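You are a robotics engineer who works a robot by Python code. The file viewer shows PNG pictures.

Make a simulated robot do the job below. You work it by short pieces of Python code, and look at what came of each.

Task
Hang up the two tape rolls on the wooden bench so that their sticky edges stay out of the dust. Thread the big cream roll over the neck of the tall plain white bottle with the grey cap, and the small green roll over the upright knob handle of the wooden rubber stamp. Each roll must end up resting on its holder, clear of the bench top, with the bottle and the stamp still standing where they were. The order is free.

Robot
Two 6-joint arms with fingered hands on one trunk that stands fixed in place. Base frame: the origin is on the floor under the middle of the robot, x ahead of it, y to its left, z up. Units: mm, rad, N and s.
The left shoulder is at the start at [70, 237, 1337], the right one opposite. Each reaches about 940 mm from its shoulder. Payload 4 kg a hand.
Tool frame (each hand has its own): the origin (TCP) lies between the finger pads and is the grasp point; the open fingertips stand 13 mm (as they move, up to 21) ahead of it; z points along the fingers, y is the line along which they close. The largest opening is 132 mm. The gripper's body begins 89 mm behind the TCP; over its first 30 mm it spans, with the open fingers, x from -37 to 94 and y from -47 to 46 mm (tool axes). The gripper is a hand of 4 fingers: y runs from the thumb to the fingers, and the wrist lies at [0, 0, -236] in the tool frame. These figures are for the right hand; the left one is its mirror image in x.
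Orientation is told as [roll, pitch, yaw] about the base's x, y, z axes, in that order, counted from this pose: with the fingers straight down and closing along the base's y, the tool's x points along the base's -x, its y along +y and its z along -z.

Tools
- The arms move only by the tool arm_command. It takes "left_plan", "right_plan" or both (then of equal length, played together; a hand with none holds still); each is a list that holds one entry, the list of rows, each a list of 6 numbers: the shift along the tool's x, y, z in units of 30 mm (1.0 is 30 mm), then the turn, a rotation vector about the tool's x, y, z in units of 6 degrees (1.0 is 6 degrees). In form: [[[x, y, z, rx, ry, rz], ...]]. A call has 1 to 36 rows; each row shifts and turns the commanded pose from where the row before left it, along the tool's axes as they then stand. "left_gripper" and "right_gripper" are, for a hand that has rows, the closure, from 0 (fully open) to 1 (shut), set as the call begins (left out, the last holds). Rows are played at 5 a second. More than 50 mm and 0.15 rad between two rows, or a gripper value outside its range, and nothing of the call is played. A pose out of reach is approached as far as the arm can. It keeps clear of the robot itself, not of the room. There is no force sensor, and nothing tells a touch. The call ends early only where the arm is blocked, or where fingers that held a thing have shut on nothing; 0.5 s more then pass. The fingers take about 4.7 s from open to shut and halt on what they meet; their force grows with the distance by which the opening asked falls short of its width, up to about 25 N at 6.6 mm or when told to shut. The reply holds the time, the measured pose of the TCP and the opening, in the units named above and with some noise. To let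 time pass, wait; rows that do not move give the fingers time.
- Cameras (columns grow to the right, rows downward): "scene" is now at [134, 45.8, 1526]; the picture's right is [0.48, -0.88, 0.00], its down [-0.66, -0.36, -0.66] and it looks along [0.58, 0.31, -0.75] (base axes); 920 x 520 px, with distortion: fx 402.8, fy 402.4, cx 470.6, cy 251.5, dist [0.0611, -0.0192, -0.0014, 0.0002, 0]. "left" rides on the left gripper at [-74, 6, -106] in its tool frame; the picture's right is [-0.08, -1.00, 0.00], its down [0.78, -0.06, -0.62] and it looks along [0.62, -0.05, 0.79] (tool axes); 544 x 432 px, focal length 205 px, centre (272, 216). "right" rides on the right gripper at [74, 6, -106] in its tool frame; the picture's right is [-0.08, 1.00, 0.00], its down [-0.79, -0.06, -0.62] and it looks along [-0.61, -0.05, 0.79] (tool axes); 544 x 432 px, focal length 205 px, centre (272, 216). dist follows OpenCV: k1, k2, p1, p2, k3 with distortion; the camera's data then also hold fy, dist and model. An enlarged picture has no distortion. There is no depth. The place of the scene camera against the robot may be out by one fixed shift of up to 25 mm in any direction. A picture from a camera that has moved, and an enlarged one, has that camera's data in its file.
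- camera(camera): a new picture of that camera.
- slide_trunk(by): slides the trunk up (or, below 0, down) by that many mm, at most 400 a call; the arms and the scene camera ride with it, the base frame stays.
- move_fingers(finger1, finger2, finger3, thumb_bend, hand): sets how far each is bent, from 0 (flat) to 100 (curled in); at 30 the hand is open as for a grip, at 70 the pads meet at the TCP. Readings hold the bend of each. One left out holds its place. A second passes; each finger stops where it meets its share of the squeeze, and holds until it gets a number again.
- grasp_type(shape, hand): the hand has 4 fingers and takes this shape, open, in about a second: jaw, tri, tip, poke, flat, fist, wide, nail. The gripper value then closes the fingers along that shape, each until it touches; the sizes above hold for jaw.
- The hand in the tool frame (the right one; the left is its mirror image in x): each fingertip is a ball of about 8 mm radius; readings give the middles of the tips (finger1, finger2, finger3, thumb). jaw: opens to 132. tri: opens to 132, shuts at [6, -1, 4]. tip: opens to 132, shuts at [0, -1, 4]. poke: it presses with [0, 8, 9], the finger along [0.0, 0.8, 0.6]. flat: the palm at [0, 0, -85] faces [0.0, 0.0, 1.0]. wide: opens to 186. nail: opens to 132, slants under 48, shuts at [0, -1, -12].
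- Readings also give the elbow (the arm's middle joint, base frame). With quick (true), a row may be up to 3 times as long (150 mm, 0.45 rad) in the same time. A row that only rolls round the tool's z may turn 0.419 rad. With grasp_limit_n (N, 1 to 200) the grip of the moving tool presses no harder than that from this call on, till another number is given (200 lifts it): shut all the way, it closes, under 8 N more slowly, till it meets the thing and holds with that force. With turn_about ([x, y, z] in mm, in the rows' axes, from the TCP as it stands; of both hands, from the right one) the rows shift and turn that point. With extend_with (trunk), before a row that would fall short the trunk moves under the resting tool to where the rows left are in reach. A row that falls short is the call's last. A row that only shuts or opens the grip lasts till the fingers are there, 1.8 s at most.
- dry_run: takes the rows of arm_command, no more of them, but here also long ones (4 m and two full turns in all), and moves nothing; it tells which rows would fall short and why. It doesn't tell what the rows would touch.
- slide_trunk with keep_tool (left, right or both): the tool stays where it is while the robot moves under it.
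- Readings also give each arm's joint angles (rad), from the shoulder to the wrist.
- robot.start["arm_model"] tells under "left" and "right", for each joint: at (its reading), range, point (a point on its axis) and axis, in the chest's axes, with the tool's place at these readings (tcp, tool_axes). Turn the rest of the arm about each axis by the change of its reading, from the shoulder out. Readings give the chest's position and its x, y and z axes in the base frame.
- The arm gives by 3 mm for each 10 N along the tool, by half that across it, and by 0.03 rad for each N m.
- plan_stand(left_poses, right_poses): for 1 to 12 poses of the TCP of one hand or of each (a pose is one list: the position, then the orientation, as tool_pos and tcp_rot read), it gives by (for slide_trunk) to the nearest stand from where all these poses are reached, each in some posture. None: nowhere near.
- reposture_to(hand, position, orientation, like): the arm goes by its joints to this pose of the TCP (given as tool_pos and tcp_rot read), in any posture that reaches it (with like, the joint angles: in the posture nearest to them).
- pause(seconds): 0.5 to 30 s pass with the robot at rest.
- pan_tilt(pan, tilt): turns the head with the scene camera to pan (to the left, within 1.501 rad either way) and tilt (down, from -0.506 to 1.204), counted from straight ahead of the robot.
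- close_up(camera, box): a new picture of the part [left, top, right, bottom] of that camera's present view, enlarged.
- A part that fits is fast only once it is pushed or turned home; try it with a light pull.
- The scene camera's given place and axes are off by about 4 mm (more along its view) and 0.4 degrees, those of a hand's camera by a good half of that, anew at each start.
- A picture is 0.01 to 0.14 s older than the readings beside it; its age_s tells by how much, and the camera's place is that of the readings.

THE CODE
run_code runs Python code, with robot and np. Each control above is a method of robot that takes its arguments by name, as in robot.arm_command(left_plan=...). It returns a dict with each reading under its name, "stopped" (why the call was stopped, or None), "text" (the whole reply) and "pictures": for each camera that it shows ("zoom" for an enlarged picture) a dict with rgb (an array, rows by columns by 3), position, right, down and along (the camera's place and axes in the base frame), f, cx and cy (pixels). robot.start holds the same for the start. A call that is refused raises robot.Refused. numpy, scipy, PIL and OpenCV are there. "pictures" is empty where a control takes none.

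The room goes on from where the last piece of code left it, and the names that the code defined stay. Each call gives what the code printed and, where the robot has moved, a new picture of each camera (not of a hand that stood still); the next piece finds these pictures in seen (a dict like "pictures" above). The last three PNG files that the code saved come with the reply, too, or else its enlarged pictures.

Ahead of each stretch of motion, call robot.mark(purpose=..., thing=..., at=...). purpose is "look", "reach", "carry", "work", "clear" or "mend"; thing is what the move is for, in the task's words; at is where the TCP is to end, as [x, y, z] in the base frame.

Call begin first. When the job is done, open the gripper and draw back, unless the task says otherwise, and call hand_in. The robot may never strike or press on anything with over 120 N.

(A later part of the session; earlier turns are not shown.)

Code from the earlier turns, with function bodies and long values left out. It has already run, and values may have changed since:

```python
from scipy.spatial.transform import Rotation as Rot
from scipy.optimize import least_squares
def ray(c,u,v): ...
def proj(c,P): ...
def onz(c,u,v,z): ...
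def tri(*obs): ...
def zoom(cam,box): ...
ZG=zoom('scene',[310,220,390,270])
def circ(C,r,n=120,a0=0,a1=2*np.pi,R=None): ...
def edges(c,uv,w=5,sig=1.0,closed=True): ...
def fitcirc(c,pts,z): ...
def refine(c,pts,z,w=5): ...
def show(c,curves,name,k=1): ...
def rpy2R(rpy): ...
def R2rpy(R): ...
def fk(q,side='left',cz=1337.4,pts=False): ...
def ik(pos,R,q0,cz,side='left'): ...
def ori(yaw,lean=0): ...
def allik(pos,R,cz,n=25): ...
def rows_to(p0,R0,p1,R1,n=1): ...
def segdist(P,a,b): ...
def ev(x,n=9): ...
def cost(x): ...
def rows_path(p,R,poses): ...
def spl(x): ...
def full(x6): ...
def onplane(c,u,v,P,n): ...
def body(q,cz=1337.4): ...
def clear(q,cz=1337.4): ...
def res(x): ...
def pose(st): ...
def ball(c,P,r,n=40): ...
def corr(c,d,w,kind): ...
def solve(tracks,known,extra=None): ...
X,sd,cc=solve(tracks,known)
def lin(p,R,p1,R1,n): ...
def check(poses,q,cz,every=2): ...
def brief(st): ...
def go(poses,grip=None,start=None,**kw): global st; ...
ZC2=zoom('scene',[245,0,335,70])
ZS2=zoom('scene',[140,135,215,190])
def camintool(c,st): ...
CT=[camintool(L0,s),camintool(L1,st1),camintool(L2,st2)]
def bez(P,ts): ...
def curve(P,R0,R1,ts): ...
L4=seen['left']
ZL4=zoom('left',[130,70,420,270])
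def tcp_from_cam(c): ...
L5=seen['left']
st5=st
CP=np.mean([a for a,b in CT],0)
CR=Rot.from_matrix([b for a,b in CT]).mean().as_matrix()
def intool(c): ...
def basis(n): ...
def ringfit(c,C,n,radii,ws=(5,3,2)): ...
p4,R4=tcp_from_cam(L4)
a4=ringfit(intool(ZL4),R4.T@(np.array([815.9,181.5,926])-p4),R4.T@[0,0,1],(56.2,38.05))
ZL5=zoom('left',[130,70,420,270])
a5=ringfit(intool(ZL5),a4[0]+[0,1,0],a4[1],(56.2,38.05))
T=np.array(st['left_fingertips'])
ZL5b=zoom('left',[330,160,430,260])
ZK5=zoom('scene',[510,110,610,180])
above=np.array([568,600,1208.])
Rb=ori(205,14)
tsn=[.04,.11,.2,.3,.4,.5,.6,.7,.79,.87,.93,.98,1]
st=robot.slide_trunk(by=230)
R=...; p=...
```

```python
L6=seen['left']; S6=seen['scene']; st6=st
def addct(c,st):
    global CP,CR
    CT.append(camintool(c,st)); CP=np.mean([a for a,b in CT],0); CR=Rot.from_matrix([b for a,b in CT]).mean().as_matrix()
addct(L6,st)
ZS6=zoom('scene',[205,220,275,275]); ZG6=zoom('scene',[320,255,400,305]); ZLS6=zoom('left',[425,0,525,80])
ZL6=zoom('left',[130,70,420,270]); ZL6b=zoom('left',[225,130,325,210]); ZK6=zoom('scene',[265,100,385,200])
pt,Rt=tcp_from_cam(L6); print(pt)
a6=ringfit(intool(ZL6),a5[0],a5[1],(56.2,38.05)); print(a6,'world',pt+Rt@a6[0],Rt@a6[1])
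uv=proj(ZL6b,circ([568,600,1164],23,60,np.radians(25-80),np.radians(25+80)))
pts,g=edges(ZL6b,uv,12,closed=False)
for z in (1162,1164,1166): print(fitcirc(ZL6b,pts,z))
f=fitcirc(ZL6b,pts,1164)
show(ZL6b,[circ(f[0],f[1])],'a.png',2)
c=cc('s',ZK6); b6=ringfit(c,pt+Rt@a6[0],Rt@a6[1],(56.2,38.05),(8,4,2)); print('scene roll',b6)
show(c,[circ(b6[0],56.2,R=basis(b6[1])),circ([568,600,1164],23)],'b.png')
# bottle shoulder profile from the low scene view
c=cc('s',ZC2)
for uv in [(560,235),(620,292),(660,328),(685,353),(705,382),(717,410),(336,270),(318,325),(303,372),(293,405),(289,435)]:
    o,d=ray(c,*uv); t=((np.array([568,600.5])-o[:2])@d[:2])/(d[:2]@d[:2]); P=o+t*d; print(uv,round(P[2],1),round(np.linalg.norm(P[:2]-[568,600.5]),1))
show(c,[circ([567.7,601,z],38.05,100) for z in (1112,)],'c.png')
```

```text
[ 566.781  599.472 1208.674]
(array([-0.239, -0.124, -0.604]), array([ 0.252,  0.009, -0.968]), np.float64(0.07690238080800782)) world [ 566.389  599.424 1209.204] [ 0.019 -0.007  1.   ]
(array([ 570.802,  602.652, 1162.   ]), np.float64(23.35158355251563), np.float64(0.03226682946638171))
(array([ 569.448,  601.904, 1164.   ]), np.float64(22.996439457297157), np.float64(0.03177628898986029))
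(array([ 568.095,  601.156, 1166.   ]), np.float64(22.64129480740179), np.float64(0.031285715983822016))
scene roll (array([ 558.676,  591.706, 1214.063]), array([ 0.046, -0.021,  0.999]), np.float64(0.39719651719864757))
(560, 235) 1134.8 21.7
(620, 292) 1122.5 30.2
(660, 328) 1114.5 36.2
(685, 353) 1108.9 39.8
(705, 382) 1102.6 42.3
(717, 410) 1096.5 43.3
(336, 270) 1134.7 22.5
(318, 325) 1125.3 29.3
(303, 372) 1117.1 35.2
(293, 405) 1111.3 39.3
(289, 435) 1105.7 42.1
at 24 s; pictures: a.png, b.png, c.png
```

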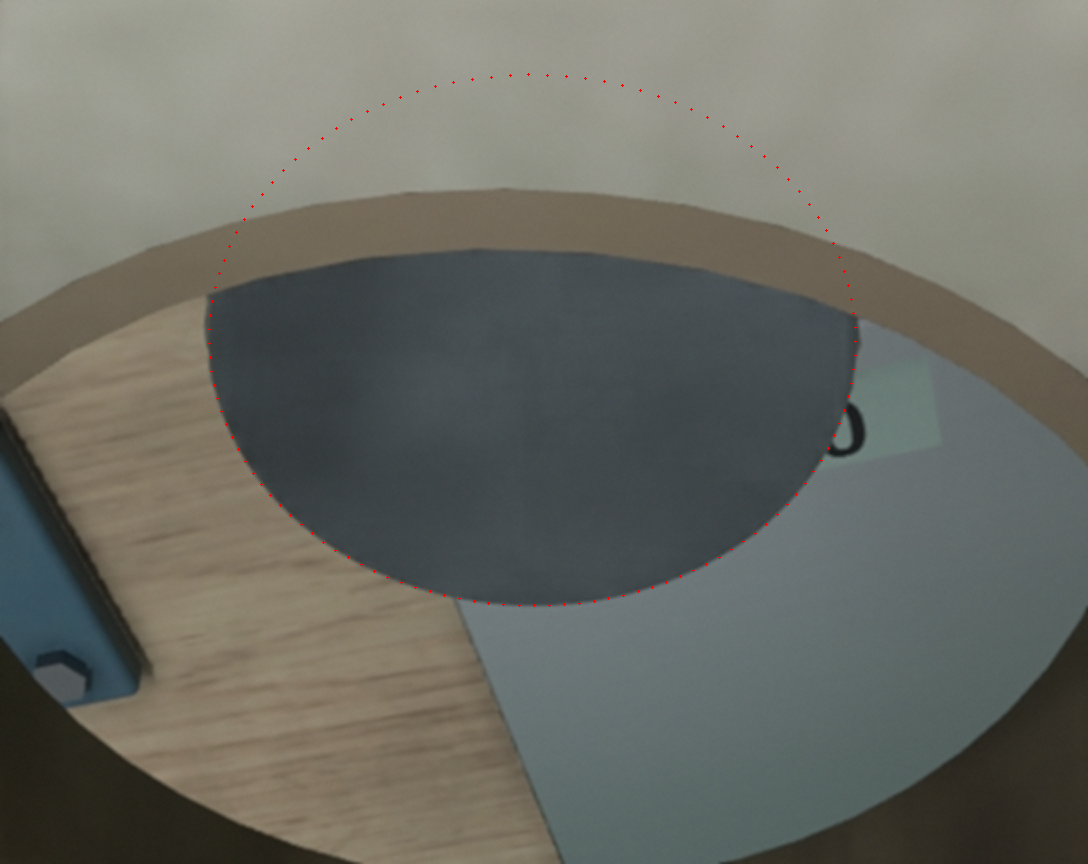

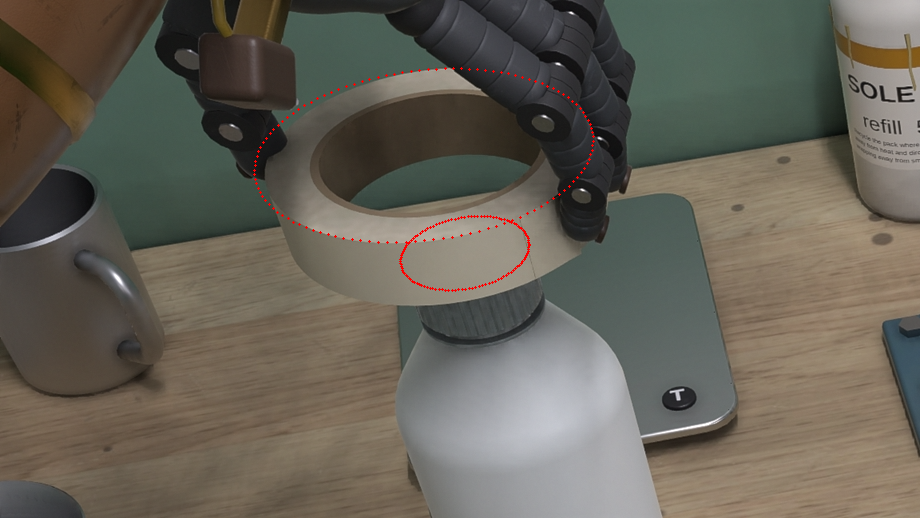

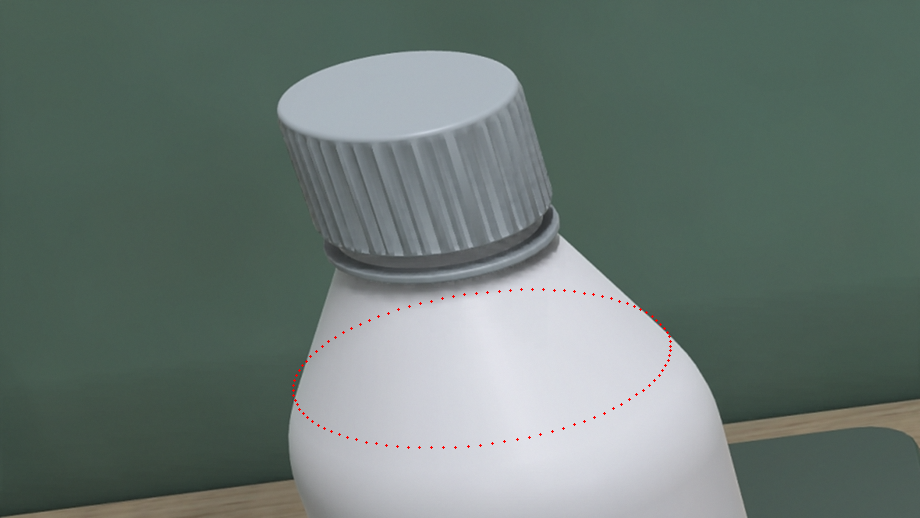

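```python
p,R=pose(st)
n=Rt@a6[1]; Rl=Rot.from_rotvec(np.cross(n,[0,0,1])).as_matrix()@R
dxy=np.array([2.9,2.3,0])
path=[(p+dxy*k+[0,0,-dz],Rl) for k,dz in [(.6,6),(1,17),(1,30),(1,43),(1,54),(1,62),(1,67),(1,70.5),(1,72.5)]]
robot.mark(purpose='carry',thing='big cream tape roll',at=path[-1][0].tolist())
go(path)
L7=seen['left']; addct(L7,st); ZL7=zoom('left',[130,70,420,270]); ZK7=zoom('scene',[270,120,390,210])
a7=ringfit(intool(ZL7),a6[0],a6[1],(56.2,38.05)); pt,Rt=tcp_from_cam(L7); print(a7,pt+Rt@a7[0],Rt@a7[1])
```

```text
{'t': 27.1, 'stopped': None, 'left_tool_pos': [569.4, 601.5, 1136.7], 'left_tcp_rot': [0.01, 0.257, -2.705], 'left_finger_gap': 99.1, 'left_bend': [41.0, 39.0, 42.0, 39.0], 'left_fingertips': [[-22.6, 56.1, 5.2], [0.2, 59.3, 6.6], [22.4, 54.0, 4.2], [-0.3, -63.3, 3.3]], 'left_joint angles': [0.44, 0.913, 0.0, 1.449, 0.796, -1.686, -1.257], 'chest position': [1.3, 0.8, 1447.4], 'trunk travel left (down, up)': [-930.0, 10.0]}
(array([-1.189,  0.155, -4.91 ]), array([ 0.319,  0.031, -0.947]), np.float64(0.25964681679039714)) [ 564.895  598.64  1204.157] [0.089 0.003 0.996]
at 27 s; pictures: scene, left, 093_zoom.png, 094_zoom.png
```

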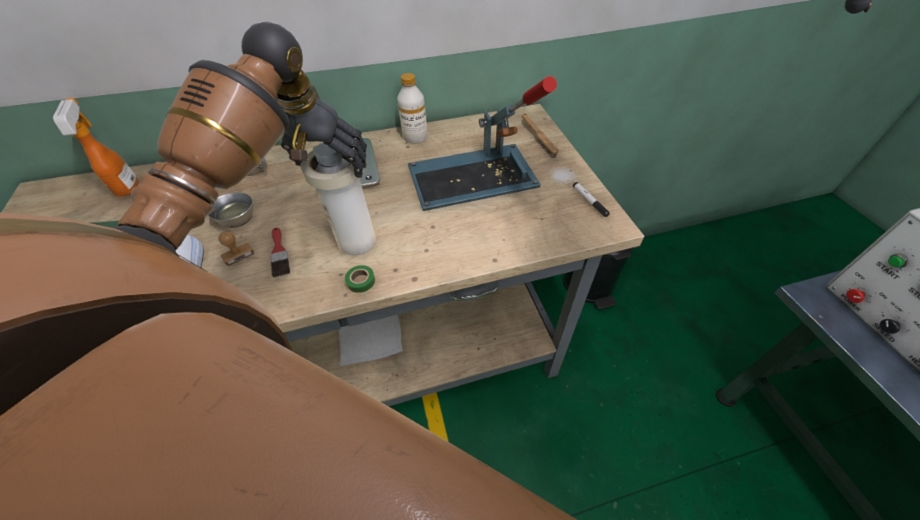

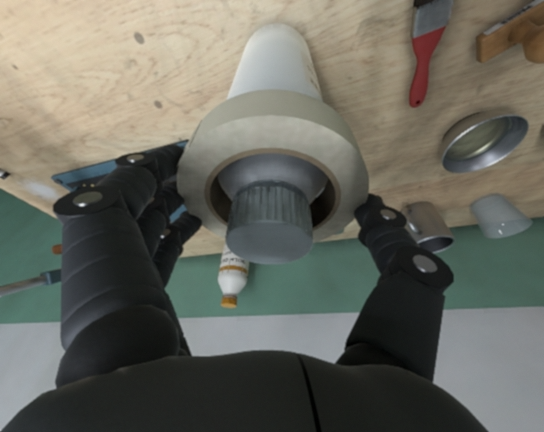

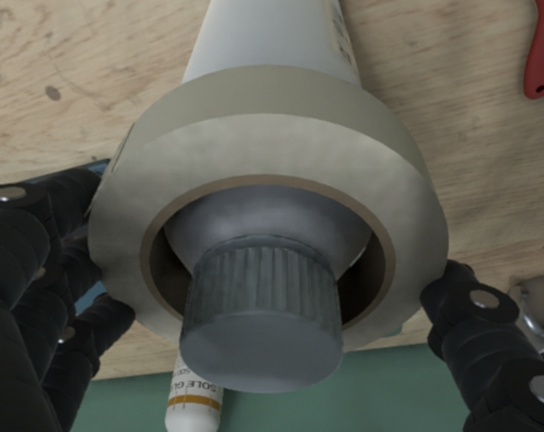

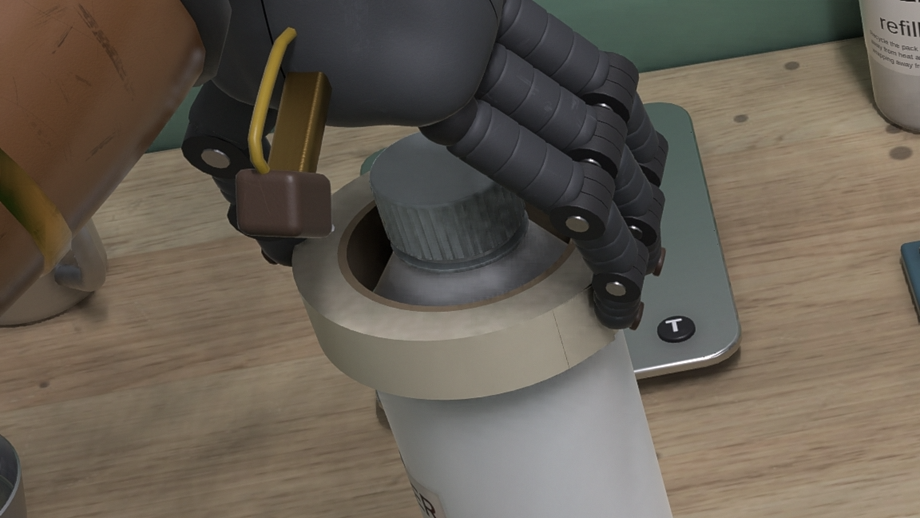

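```python
CT.pop(); L7=seen['left']; addct(L7,st); print(CP); st7=st
ZLS7=zoom('left',[454,0,544,80])
BX=np.array([568.7,601.2])
def handpts():
    P=[]
    for x in (-40,40):
        for y in (-47,0,47):
            for z in (-138,-89): P.append([x,y,z])
    for x in (-34,34):
        for y,z in ((75,-40),(66,5),(45,13)): P.append([x,y,z])
    for x in (-13,13):
        for y,z in ((-80,-40),(-68,5),(-45,13)): P.append([x,y,z])
    P+=[[-94,y,z] for y in (-15,25) for z in (-120,-90)]
    for z in (-160,-190,-215,-236,-260): P+=list(circ([0,0,z],45,12))
    return np.array(P,float)
HP=handpts()
def botclear(p,R):
    W=p+HP@R.T; r=np.linalg.norm(W[:,:2]-BX,axis=1); out=1e9
    for rad,z0,z1 in ((43.5,900,1111),(56.3,1111,1136),(24,1136,1164)):
        dr=r-rad; dz=np.maximum(z0-W[:,2],W[:,2]-z1)
        out=min(out,np.where((dr>0)&(dz>0),np.hypot(dr,dz),np.maximum(dr,dz)).min())
    return out
def check(poses,q,cz,every=1):
    for i,(p1,R1) in enumerate(poses):
        q,e=ik(p1,R1,q,cz)
        if i%every==0 or i==len(poses)-1: print(p1.round(),q.round(2),round(e,1),'elb',fk(q,cz=cz,pts=True)[2][3].round(),'bot',round(botclear(p1,R1)))
    return q
p,R=pose(st); Rg=ori(217,7)
mid=np.array([455,525,1150.]); Rm=ori(210,15)
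pathA=curve([p,p+[0,0,75],[480,555,1205],mid],R,Rm,[.04,.11,.2,.31,.43,.55,.67,.79,.9,1])
q=check(pathA,st['left_joint angles'],1447.4)
preg=np.array([470,509,975.])
pathB=curve([mid,[440,495,1080],preg],Rm,Rg,[.12,.27,.43,.59,.74,.86,.95,1])
q=check(pathB+[(np.array([479,517,918.]),Rg)],q,1447.4)
check([(np.array([402,797,z]),ori(212,7)) for z in (1020,938)],q,1447.4)
```

```text
[ -73.481    5.654 -105.543]
[ 569.  601. 1145.] [ 0.45  0.92  0.    1.45  0.8  -1.7  -1.25] 0.0 elb [ 193.  521. 1266.] bot -7
[ 566.  600. 1159.] [ 0.46  0.93  0.    1.48  0.82 -1.73 -1.23] 0.0 elb [ 192.  525. 1271.] bot 2
[ 560.  596. 1172.] [ 0.45  0.96  0.    1.52  0.85 -1.75 -1.19] 0.0 elb [ 187.  531. 1278.] bot 16
[ 548.  590. 1184.] [ 0.42  1.02  0.    1.58  0.91 -1.76 -1.13] 0.0 elb [ 175.  541. 1287.] bot 23
[ 532.  581. 1191.] [ 0.34  1.09  0.    1.66  0.99 -1.73 -1.04] 0.0 elb [ 155.  555. 1303.] bot 32
[ 514.  570. 1192.] [ 0.23  1.21  0.    1.75  1.1  -1.66 -0.94] 0.0 elb [ 130.  571. 1330.] bot 39
[ 495.  558. 1187.] [ 0.06  1.39  0.    1.84  1.23 -1.49 -0.81] 0.0 elb [ 105.  589. 1384.] bot 49
[ 478.  545. 1178.] [-0.11  1.57  0.    1.9   1.34 -1.3  -0.7 ] 6.4 elb [ 101.  595. 1444.] bot 49
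[ 464.  534. 1165.] [-0.15  1.57  0.    1.94  1.31 -1.29 -0.63] 12.8 elb [ 101.  595. 1443.] bot 52
[ 455.  525. 1150.] [-0.2   1.57  0.    1.98  1.27 -1.27 -0.58] 15.2 elb [ 100.  595. 1442.] bot 59
[ 452.  518. 1133.] [-0.25  1.57  0.    1.99  1.26 -1.23 -0.54] 10.6 elb [ 100.  595. 1440.] bot 64
[ 450.  512. 1110.] [-0.31  1.57  0.    1.99  1.24 -1.18 -0.51] 2.8 elb [  99.  595. 1438.] bot 70
[ 450.  507. 1083.] [-0.17  1.29  0.    1.97  1.08 -1.4  -0.6 ] 0.0 elb [  83.  581. 1343.] bot 80
[ 453.  505. 1055.] [-0.11  1.11  0.    1.91  0.96 -1.5  -0.67] 0.0 elb [  83.  558. 1287.] bot 72
[ 457.  505. 1027.] [-0.07  0.99  0.    1.84  0.87 -1.55 -0.73] 0.0 elb [  88.  536. 1249.] bot 66
[ 462.  506. 1004.] [-0.03  0.9   0.    1.78  0.81 -1.57 -0.78] 0.0 elb [  94.  517. 1224.] bot 61
[467. 508. 985.] [-0.    0.84  0.    1.72  0.76 -1.57 -0.83] 0.0 elb [ 100.  504. 1209.] bot 60
[470. 509. 975.] [ 0.01  0.81  0.    1.68  0.73 -1.57 -0.85] 0.0 elb [ 104.  496. 1201.] bot 54
[479. 517. 918.] [ 0.05  0.7   0.    1.51  0.63 -1.48 -0.96] 0.0 elb [ 115.  466. 1175.] bot 45
[ 402  797 1020] [ 0.11  1.18  0.    0.92  1.19 -1.31 -1.61] 0.0 elb [ 116.  567. 1314.] bot 132
[402 797 938] [ 0.3   0.99  0.    0.64  0.99 -1.21 -1.78] 0.0 elb [ 158.  537. 1271.] bot 136
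at 27 s; pictures: 096_zoom.png
```

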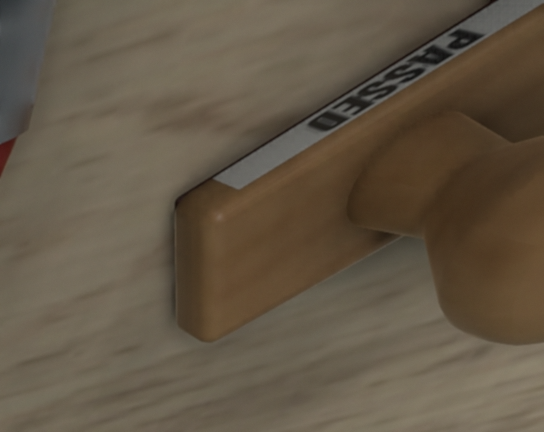

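```python
Rg=ori(225,7)
mid=np.array([487,495,1150.]); Rm=ori(226,12)
pathA=curve([p,p+[0,0,75],[508,535,1205],mid],R,Rm,[.04,.11,.2,.31,.43,.55,.67,.79,.9,1])
q=check(pathA,st['left_joint angles'],1447.4)
preg=np.array([472,510,970.])
pathB=curve([mid,[468,470,1080],preg],Rm,Rg,[.12,.27,.43,.59,.74,.86,.95,1])
q=check(pathB+[(np.array([479,517,918.]),Rg)],q,1447.4)
print()
check(curve([[479,517,918.],[470,510,985],[375,560,1000],[402,797,1010]],Rg,ori(225,7),np.linspace(0,1,11)),q,1447.4)
print(robot.dry_run(left_plan=[rows_path(p,R,pathA+pathB)])['text'])
```

```text
[ 569.  601. 1145.] [ 0.46  0.92  0.    1.45  0.8  -1.71 -1.24] 0.0 elb [ 194.  521. 1265.] bot -7
[ 567.  599. 1159.] [ 0.47  0.92  0.    1.47  0.8  -1.74 -1.21] 0.0 elb [ 196.  522. 1269.] bot 2
[ 563.  594. 1172.] [ 0.48  0.93  0.    1.5   0.81 -1.78 -1.15] 0.0 elb [ 196.  525. 1273.] bot 17
[ 555.  585. 1184.] [ 0.47  0.95  0.    1.56  0.83 -1.82 -1.07] 0.0 elb [ 192.  528. 1277.] bot 18
[ 543.  572. 1191.] [ 0.44  0.98  0.    1.63  0.86 -1.85 -0.97] 0.0 elb [ 184.  533. 1279.] bot 24
[ 531.  557. 1192.] [ 0.4   1.    0.    1.71  0.89 -1.86 -0.87] 0.0 elb [ 173.  538. 1282.] bot 33
[ 517.  540. 1187.] [ 0.34  1.02  0.    1.78  0.92 -1.87 -0.75] 0.0 elb [ 162.  543. 1283.] bot 44
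[ 505.  523. 1178.] [ 0.29  1.03  0.    1.85  0.94 -1.86 -0.65] 0.0 elb [ 152.  545. 1281.] bot 46
[ 494.  508. 1165.] [ 0.24  1.03  0.    1.9   0.93 -1.86 -0.56] 0.0 elb [ 145.  543. 1275.] bot 52
[ 487.  495. 1150.] [ 0.21  1.    0.    1.94  0.9  -1.87 -0.5 ] 0.0 elb [ 140.  538. 1264.] bot 59
[ 483.  490. 1133.] [ 0.17  0.98  0.    1.94  0.88 -1.84 -0.5 ] 0.0 elb [ 134.  535. 1257.] bot 64
[ 478.  486. 1109.] [ 0.13  0.96  0.    1.93  0.86 -1.81 -0.51] 0.0 elb [ 127.  530. 1248.] bot 69
[ 475.  486. 1082.] [ 0.09  0.93  0.    1.91  0.83 -1.77 -0.53] 0.0 elb [ 119.  524. 1237.] bot 79
[ 473.  488. 1053.] [ 0.06  0.89  0.    1.87  0.79 -1.72 -0.57] 0.0 elb [ 113.  516. 1225.] bot 68
[ 471.  494. 1024.] [ 0.04  0.85  0.    1.81  0.75 -1.68 -0.62] 0.0 elb [ 109.  507. 1214.] bot 62
[ 471.  500. 1000.] [ 0.03  0.82  0.    1.75  0.73 -1.64 -0.66] 0.0 elb [ 108.  499. 1205.] bot 59
[472. 506. 981.] [ 0.03  0.8   0.    1.69  0.71 -1.6  -0.7 ] 0.0 elb [ 108.  493. 1198.] bot 56
[472. 510. 970.] [ 0.03  0.78  0.    1.66  0.7  -1.58 -0.73] 0.0 elb [ 109.  489. 1195.] bot 51
[479. 517. 918.] [ 0.06  0.69  0.    1.51  0.6  -1.49 -0.82] 0.0 elb [ 118.  463. 1173.] bot 45

[479. 517. 918.] [ 0.06  0.69  0.    1.51  0.6  -1.49 -0.82] 0.0 elb [ 118.  463. 1173.] bot 45
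[474. 517. 937.] [ 0.04  0.73  0.    1.57  0.64 -1.52 -0.79] 0.0 elb [ 111.  475. 1182.] bot 47
[465. 521. 952.] [ 0.    0.79  0.    1.62  0.7  -1.53 -0.75] 0.0 elb [ 102.  491. 1195.] bot 50
[453. 530. 966.] [-0.05  0.87  0.    1.67  0.78 -1.51 -0.71] 0.0 elb [  90.  510. 1215.] bot 54
[440. 544. 976.] [-0.11  0.97  0.    1.69  0.87 -1.45 -0.68] 0.0 elb [  78.  532. 1243.] bot 52
[427. 566. 985.] [-0.19  1.09  0.    1.69  0.98 -1.36 -0.66] 0.0 elb [  69.  555. 1280.] bot 48
[415. 594. 993.] [-0.29  1.23  0.    1.67  1.11 -1.24 -0.66] 0.0 elb [  66.  575. 1325.] bot 44
[405. 631. 998.] [-0.4   1.37  0.    1.59  1.26 -1.09 -0.72] 0.0 elb [  71.  588. 1370.] bot 47
[ 399.  676. 1003.] [-0.43  1.42  0.    1.47  1.38 -1.04 -0.85] 0.0 elb [  76.  591. 1386.] bot 62
[ 397.  731. 1007.] [-0.24  1.31  0.    1.26  1.33 -1.15 -1.07] 0.0 elb [  78.  583. 1350.] bot 95
[ 402.  797. 1010.] [ 0.13  1.15  0.    0.91  1.13 -1.31 -1.38] 0.0 elb [ 120.  564. 1306.] bot 139
every row is in reach
left fingertips at the last pose, as now bent (base frame): [[498.0, 455.0, 962.0], [517.0, 468.0, 964.0], [529.0, 488.0, 968.0], [430.0, 555.0, 967.0]]
at 27 s; pictures: scene
```

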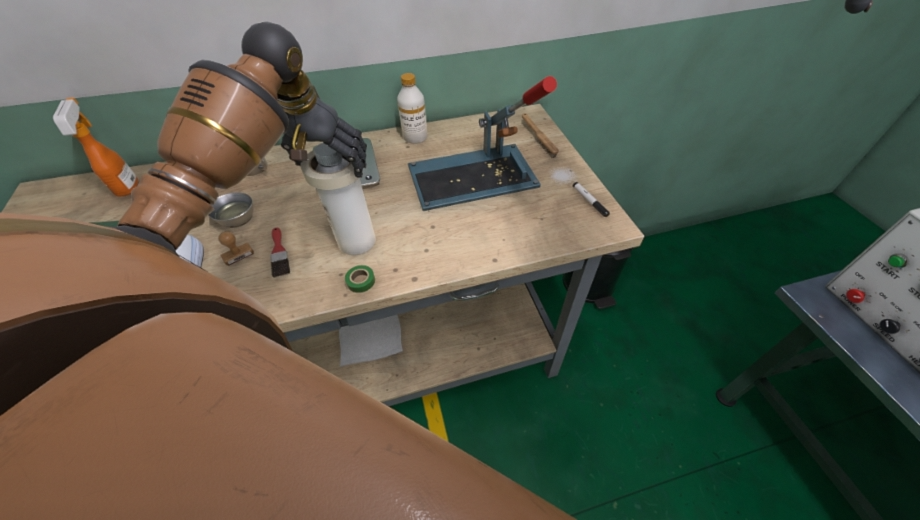

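```python
robot.mark(purpose='clear',thing='big cream tape roll',at=mid.tolist())
st=robot.arm_command(left_plan=[[[0]*6]],left_gripper=0.0); brief(st)
if st['left_finger_gap']>124:
    if go(pathA) and st['stopped'] is None:
        L8=robot.camera(camera='left')['pictures']['left']; addct(L8,st)
        robot.mark(purpose='reach',thing='small green tape roll',at=[479,517,917])
        go(pathB,grip=0.33)
```

```text
{'t': 29.2, 'stopped': None, 'left_tool_pos': [570.0, 602.0, 1136.6], 'left_tcp_rot': [0.01, 0.257, -2.705], 'left_finger_gap': 131.6, 'left_bend': [30.0, 30.0, 30.0, 30.0], 'left_fingertips': [[-22.9, 74.2, 4.7], [0.0, 73.6, 6.7], [23.1, 74.2, 4.5], [-0.2, -75.6, 3.0]], 'left_joint angles': [0.442, 0.913, 0.0, 1.447, 0.794, -1.688, -1.257], 'chest position': [0.9, 0.7, 1447.4], 'trunk travel left (down, up)': [-930.0, 10.0]}
{'t': 31.7, 'stopped': None, 'left_tool_pos': [488.7, 493.9, 1151.9], 'left_tcp_rot': [0.0, 0.215, -2.335], 'left_finger_gap': 131.6, 'left_bend': [30.0, 30.0, 30.0, 30.0], 'left_fingertips': [[-22.9, 74.2, 4.7], [0.0, 73.6, 6.7], [23.1, 74.2, 4.5], [-0.2, -75.6, 3.0]], 'left_joint angles': [0.208, 0.998, 0.0, 1.941, 0.895, -1.869, -0.499], 'chest position': [1.7, 0.8, 1447.5], 'trunk travel left (down, up)': [-930.0, 10.0]}
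{'t': 33.8, 'stopped': None, 'left_tool_pos': [467.4, 510.2, 966.0], 'left_tcp_rot': [0.001, 0.119, -2.364], 'left_finger_gap': 86.9, 'left_bend': [44.0, 43.0, 43.0, 44.0], 'left_fingertips': [[-23.2, 51.8, 5.3], [0.0, 52.4, 5.0], [23.4, 52.0, 4.6], [-0.1, -53.5, 2.9]], 'left_joint angles': [0.016, 0.789, 0.0, 1.663, 0.702, -1.573, -0.731], 'chest position': [-0.1, 0.3, 1447.0], 'trunk travel left (down, up)': [-930.0, 10.0]}
at 34 s; pictures: scene, left
```

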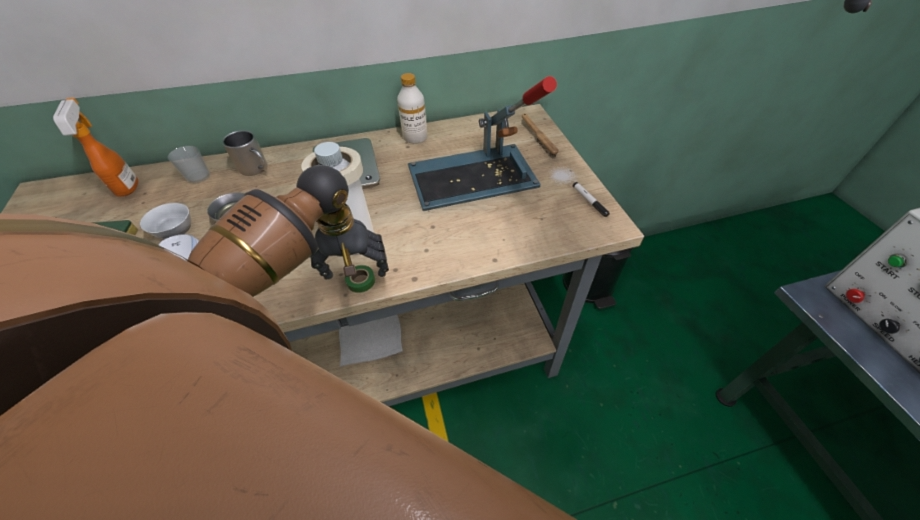

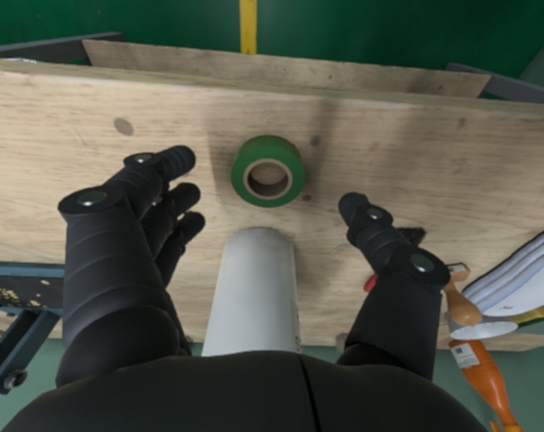

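```python
L9=seen['left']; S9=seen['scene']; st9=st
print([c[0] for c in CT]); print(tcp_from_cam(L8)[0],tcp_from_cam(L9)[0],R2rpy(tcp_from_cam(L9)[1]))
ZLS9=zoom('left',[410,240,510,340])
ZL9=zoom('left',[215,125,325,220])
for z in (917,919,921):
    o=refine(ZL9,proj(ZL9,circ([480,518,919],30.9,16)),z,8)
    i=refine(ZL9,proj(ZL9,circ(o[0],o[1]*17.22/30.93,16)),z,3); print(z,o[:3],i[:3])
    m=refine(ZL9,proj(ZL9,circ(o[0],o[1]*20.2/30.93,16)),z,4); print('   core',m[:3])
print('scene core',refine(cc('s',ZG),proj(cc('s',ZG),circ([479.9,517.5,918.5],20.2,16)),918.5,5)[:3])
c=cc('s',ZG6); print('scene6',refine(c,proj(c,circ([479.9,517.5,918.5],30.9,16)),918.5,10)[:3])
show(ZL9,[circ(o[0],o[1]),circ(i[0],i[1]),circ(m[0],m[1]),circ(o[0]-[0,0,19],o[1],40)],'a.png',2)
show(ZLS9,[],'b.png',2); show(ZLS6,[],'c.png',2)
```

```text
[array([ -73.2  ,    5.295, -105.405]), array([ -73.35 ,    5.486, -106.294]), array([ -72.417,    6.205, -105.403]), array([ -73.995,    5.278, -105.491]), array([ -73.832,    6.858, -104.829]), array([ -74.451,    4.962, -105.382]), array([ -72.903,    4.693, -104.861]), array([ -73.701,    6.459, -106.68 ]), array([ -72.462,    4.818, -104.26 ])]
[ 488.629  495.328 1150.84 ] [468.744 510.327 966.635] [ 0.002  0.119 -2.365]
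917 (array([482.907, 520.398, 917.   ]), np.float64(31.668570599978313), np.float64(0.05374863103425298)) (array([482.929, 520.445, 917.   ]), np.float64(17.670676798697627), np.float64(0.04819562467622518))
   core (array([482.978, 520.439, 917.   ]), np.float64(20.874293441867717), np.float64(0.0437431808333244))
919 (array([481.928, 519.387, 919.   ]), np.float64(31.23297831139389), np.float64(0.04978872943879331)) (array([481.948, 519.432, 919.   ]), np.float64(17.428717256852003), np.float64(0.04751408112415234))
   core (array([481.998, 519.427, 919.   ]), np.float64(20.586676658590697), np.float64(0.04314281706512091))
921 (array([480.948, 518.375, 921.   ]), np.float64(30.7978141412474), np.float64(0.048135352408310794)) (array([480.968, 518.419, 921.   ]), np.float64(17.185444620571303), np.float64(0.0468695354165547))
   core (array([481.018, 518.414, 921.   ]), np.float64(20.300230051756916), np.float64(0.04328465008092408))
scene core (array([479.874, 517.531, 918.5  ]), np.float64(20.33360621105288), np.float64(0.031203717061902836))
scene6 (array([480.431, 517.746, 918.5  ]), np.float64(30.955345939504014), np.float64(0.06311502649222867))
at 34 s; pictures: a.png, b.png, c.png
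```

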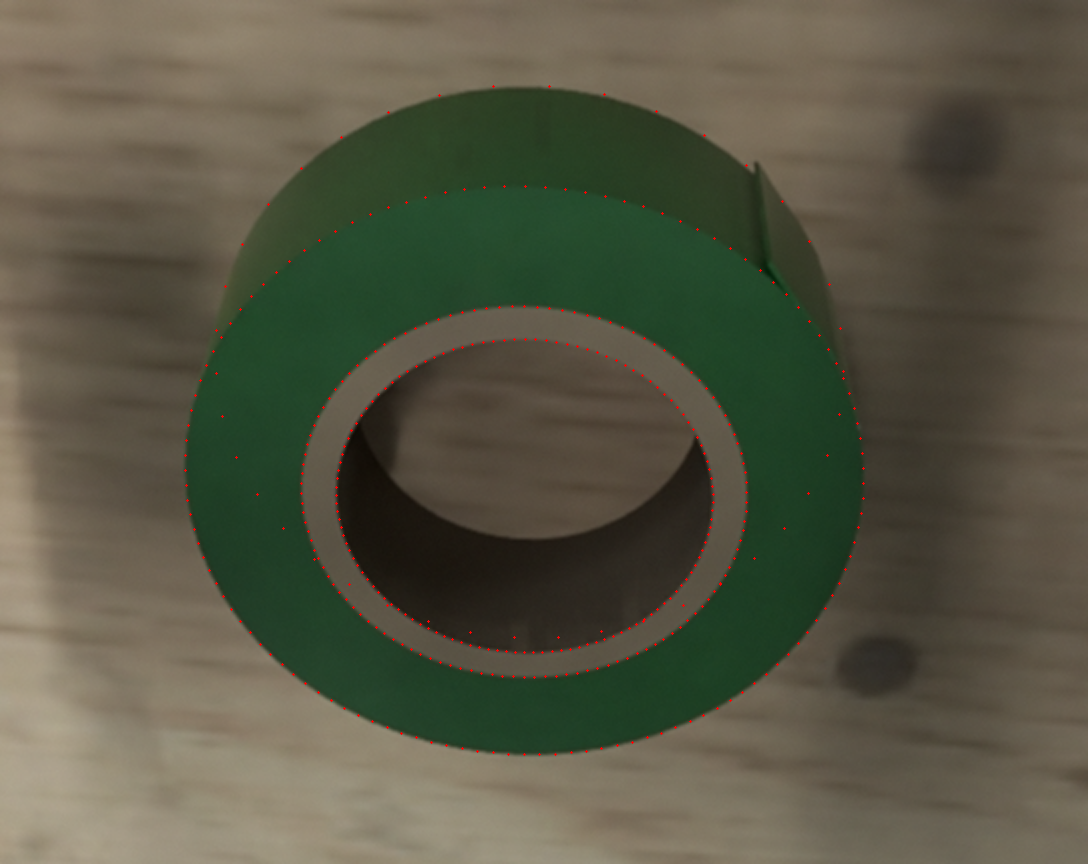

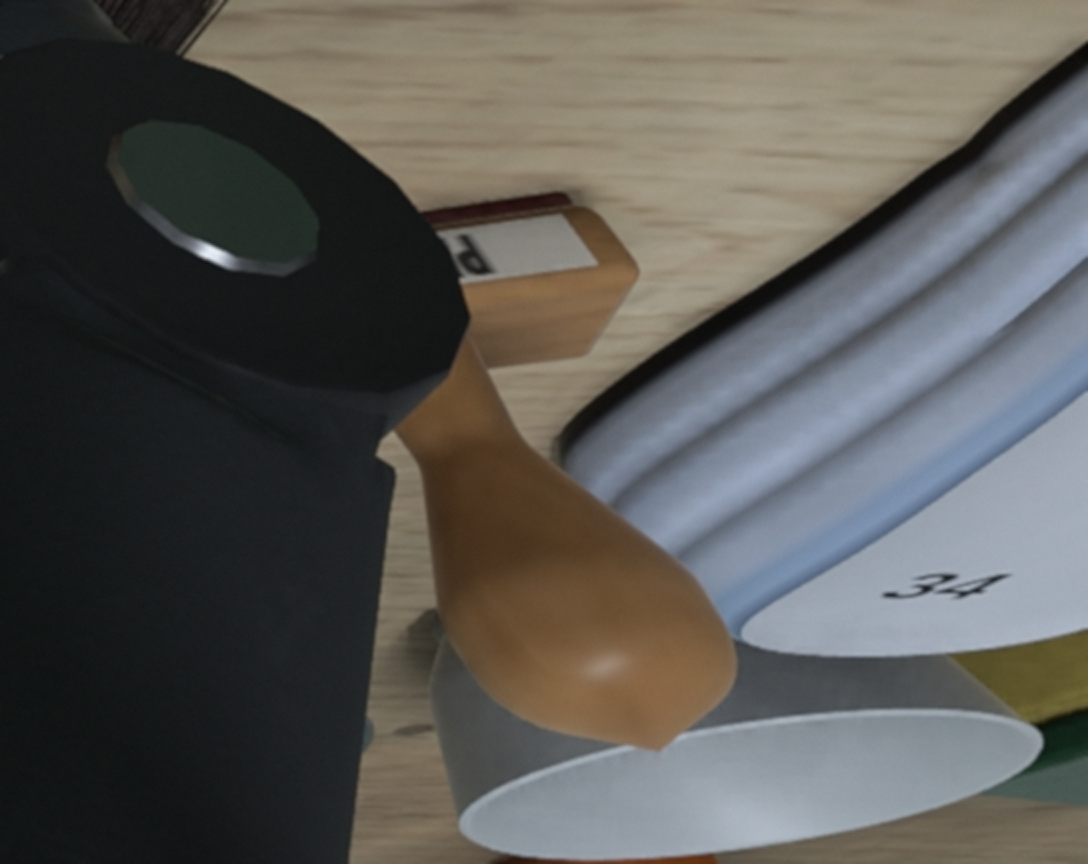

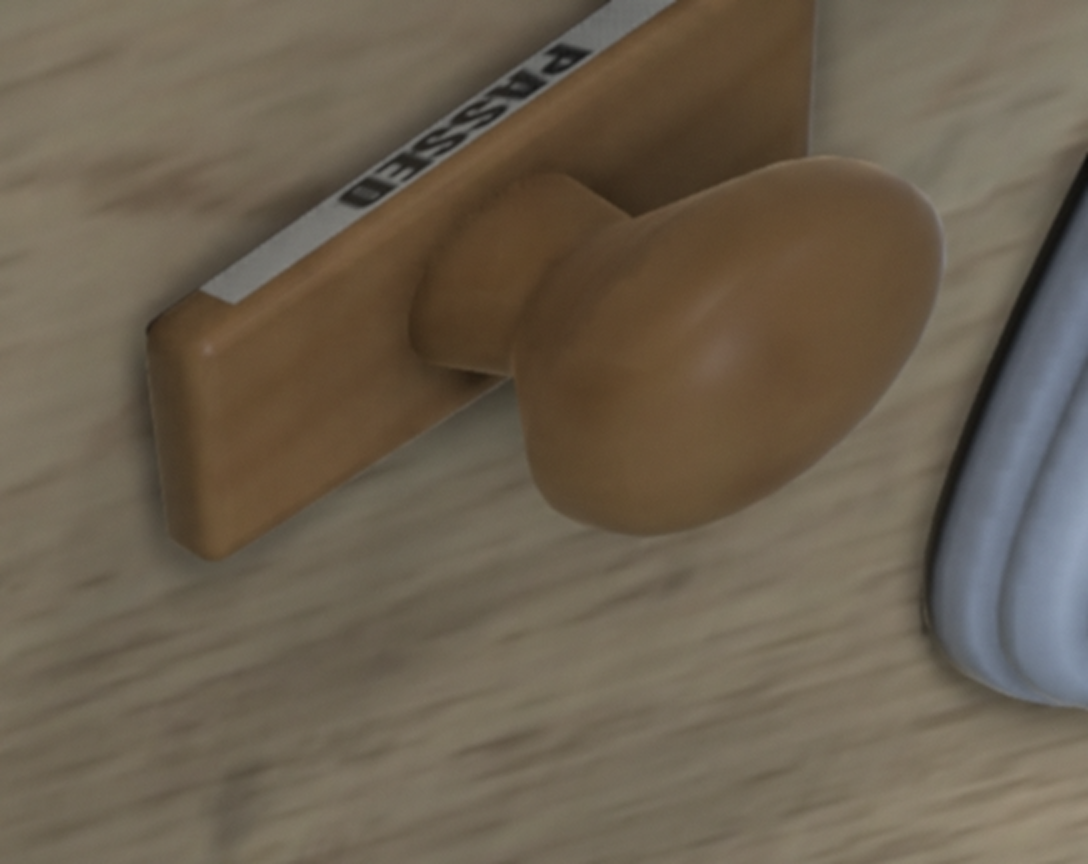

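```python
def now():
    c=robot.camera(camera='left')['pictures']['left']; return (*tcp_from_cam(c),c)
pt,Rt=tcp_from_cam(L9)
gp=np.array([480.6,518.1,913.0])-Rt@[0,-0.7,5]; print(gp)
robot.mark(purpose='reach',thing='small green tape roll',at=gp.tolist())
go(curve([pt,gp+[-2,-2,26],gp+[0,0,0.5]],Rt,Rt,[.18,.42,.64,.82,.94,1]),start=(pt,Rt))
pt,Rt,L10=now(); addct(L10,st); print(pt)
ZL10=zoom('left',[195,120,345,250]); ZK10=zoom('scene',[315,245,405,305])
for z in (919,920.5,922):
    o=refine(ZL10,proj(ZL10,circ([481.2,518.7,920.4],30.9,16)),z,8); print(o[:3])
tips=pt+np.array(st['left_fingertips'])@Rt.T; print(tips)
show(ZL10,[circ(o[0],o[1])],'a.png',2); show(cc('s',ZK10),[ball(ZK10,t,8) for t in tips],'b.png')
```

```text
[480.659 517.193 917.966]
{'t': 35.5, 'stopped': None, 'left_tool_pos': [482.2, 517.1, 920.4], 'left_tcp_rot': [0.0, 0.122, -2.361], 'left_finger_gap': 86.9, 'left_bend': [44.0, 43.0, 43.0, 44.0], 'left_fingertips': [[-23.2, 51.8, 5.3], [0.0, 52.4, 5.0], [23.4, 52.0, 4.6], [-0.1, -53.7, 2.9]], 'left_joint angles': [0.073, 0.682, 0.0, 1.503, 0.6, -1.501, -0.834], 'chest position': [0.3, 0.4, 1446.9], 'trunk travel left (down, up)': [-930.0, 10.0]}
[483.179 516.638 919.211]
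(array([481.091, 518.553, 919.   ]), np.float64(31.005886620505034), np.float64(0.03783728994056368))
(array([480.235, 517.529, 920.5  ]), np.float64(30.522677481367072), np.float64(0.037420778956127165))
(array([479.38 , 516.506, 922.   ]), np.float64(30.040155522544804), np.float64(0.036556580987877396))
[[503.584 464.003 911.287]
 [520.385 479.724 914.331]
 [536.617 496.288 917.496]
 [445.664 555.055 916.232]]
at 35 s; pictures: scene, left, a.png, b.png
```

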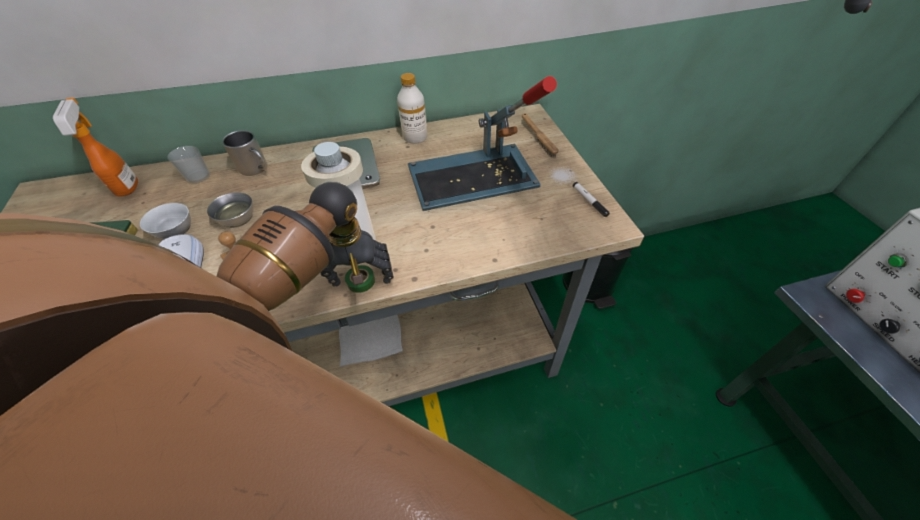

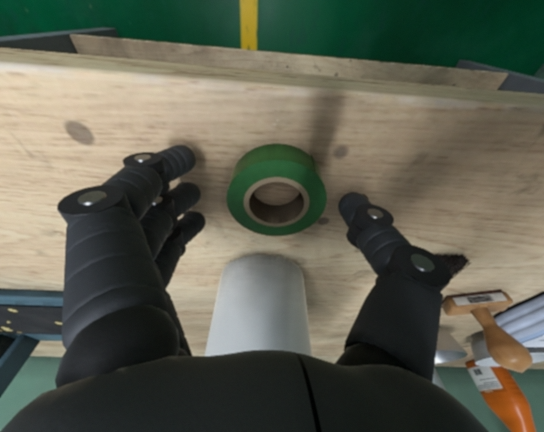

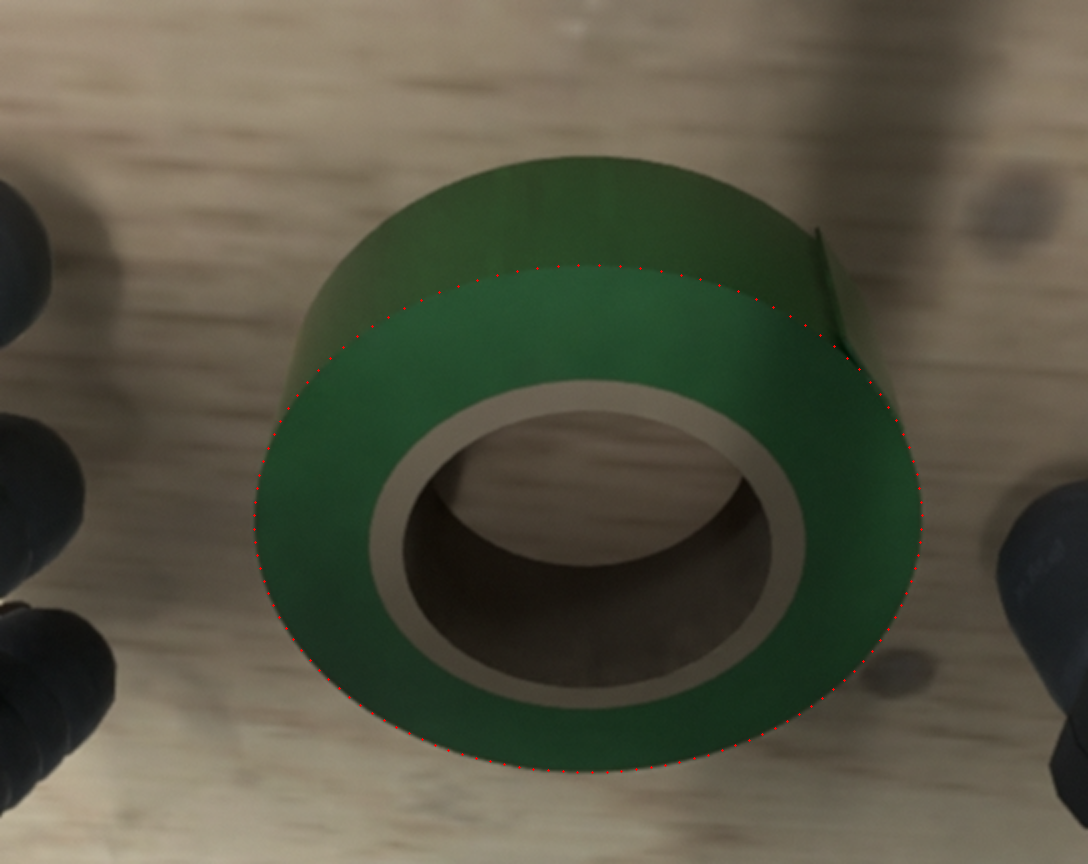

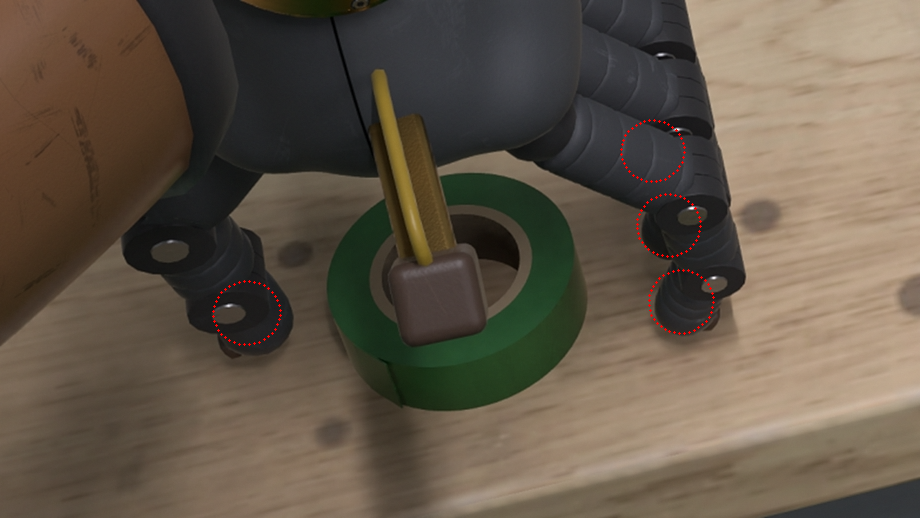

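```python
ZLS10=zoom('left',[425,280,544,385])
d=Rt.T@np.array([-2.0,0.7,-1.2])/30
st=robot.arm_command(left_plan=[[[*map(float,d),0,0,0]]+[[0]*6]*11],left_gripper=1.0,grasp_limit_n=12); brief(st)
pt,Rt,L11=now(); addct(L11,st); print(pt); st11=st
ZL11=zoom('left',[185,110,355,260]); ZLS11=zoom('left',[425,280,544,385])
GR=(30.93,20.36,17.24)
g11=ringfit(intool(ZL11),Rt.T@(np.array([481,518.4,919.3])-pt),Rt.T@[0,0,1],GR[:1],(10,5))
g11=ringfit(intool(ZL11),g11[0],g11[1],GR,(4,3,2)); print(g11,pt+Rt@g11[0],Rt@g11[1])
show(intool(ZL11),[circ(g11[0],r,R=basis(g11[1])) for r in GR],'a.png',2); show(ZLS11,[],'b.png',2); show(ZS2,[],'c.png')
```

```text
{'t': 38.4, 'stopped': None, 'left_tool_pos': [481.2, 517.2, 920.0], 'left_tcp_rot': [0.0, 0.122, -2.361], 'left_finger_gap': 50.1, 'left_bend': [60.0, 55.0, 60.0, 51.0], 'left_fingertips': [[-23.2, 25.3, 4.4], [-0.9, 32.9, 4.8], [23.5, 25.1, 5.2], [0.8, -39.9, 2.7]], 'left_joint angles': [0.066, 0.688, 0.0, 1.504, 0.604, -1.496, -0.833], 'chest position': [0.4, 0.4, 1446.9], 'trunk travel left (down, up)': [-930.0, 10.0]}
[479.466 517.495 919.335]
(array([ 0.514, -2.329, -1.197]), array([ 0.12 ,  0.005, -0.993]), np.float64(0.053619251951257496)) [478.097 519.413 920.587] [ 0.005 -0.004  1.   ]
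at 38 s; pictures: scene, left, a.png, b.png, c.png
```

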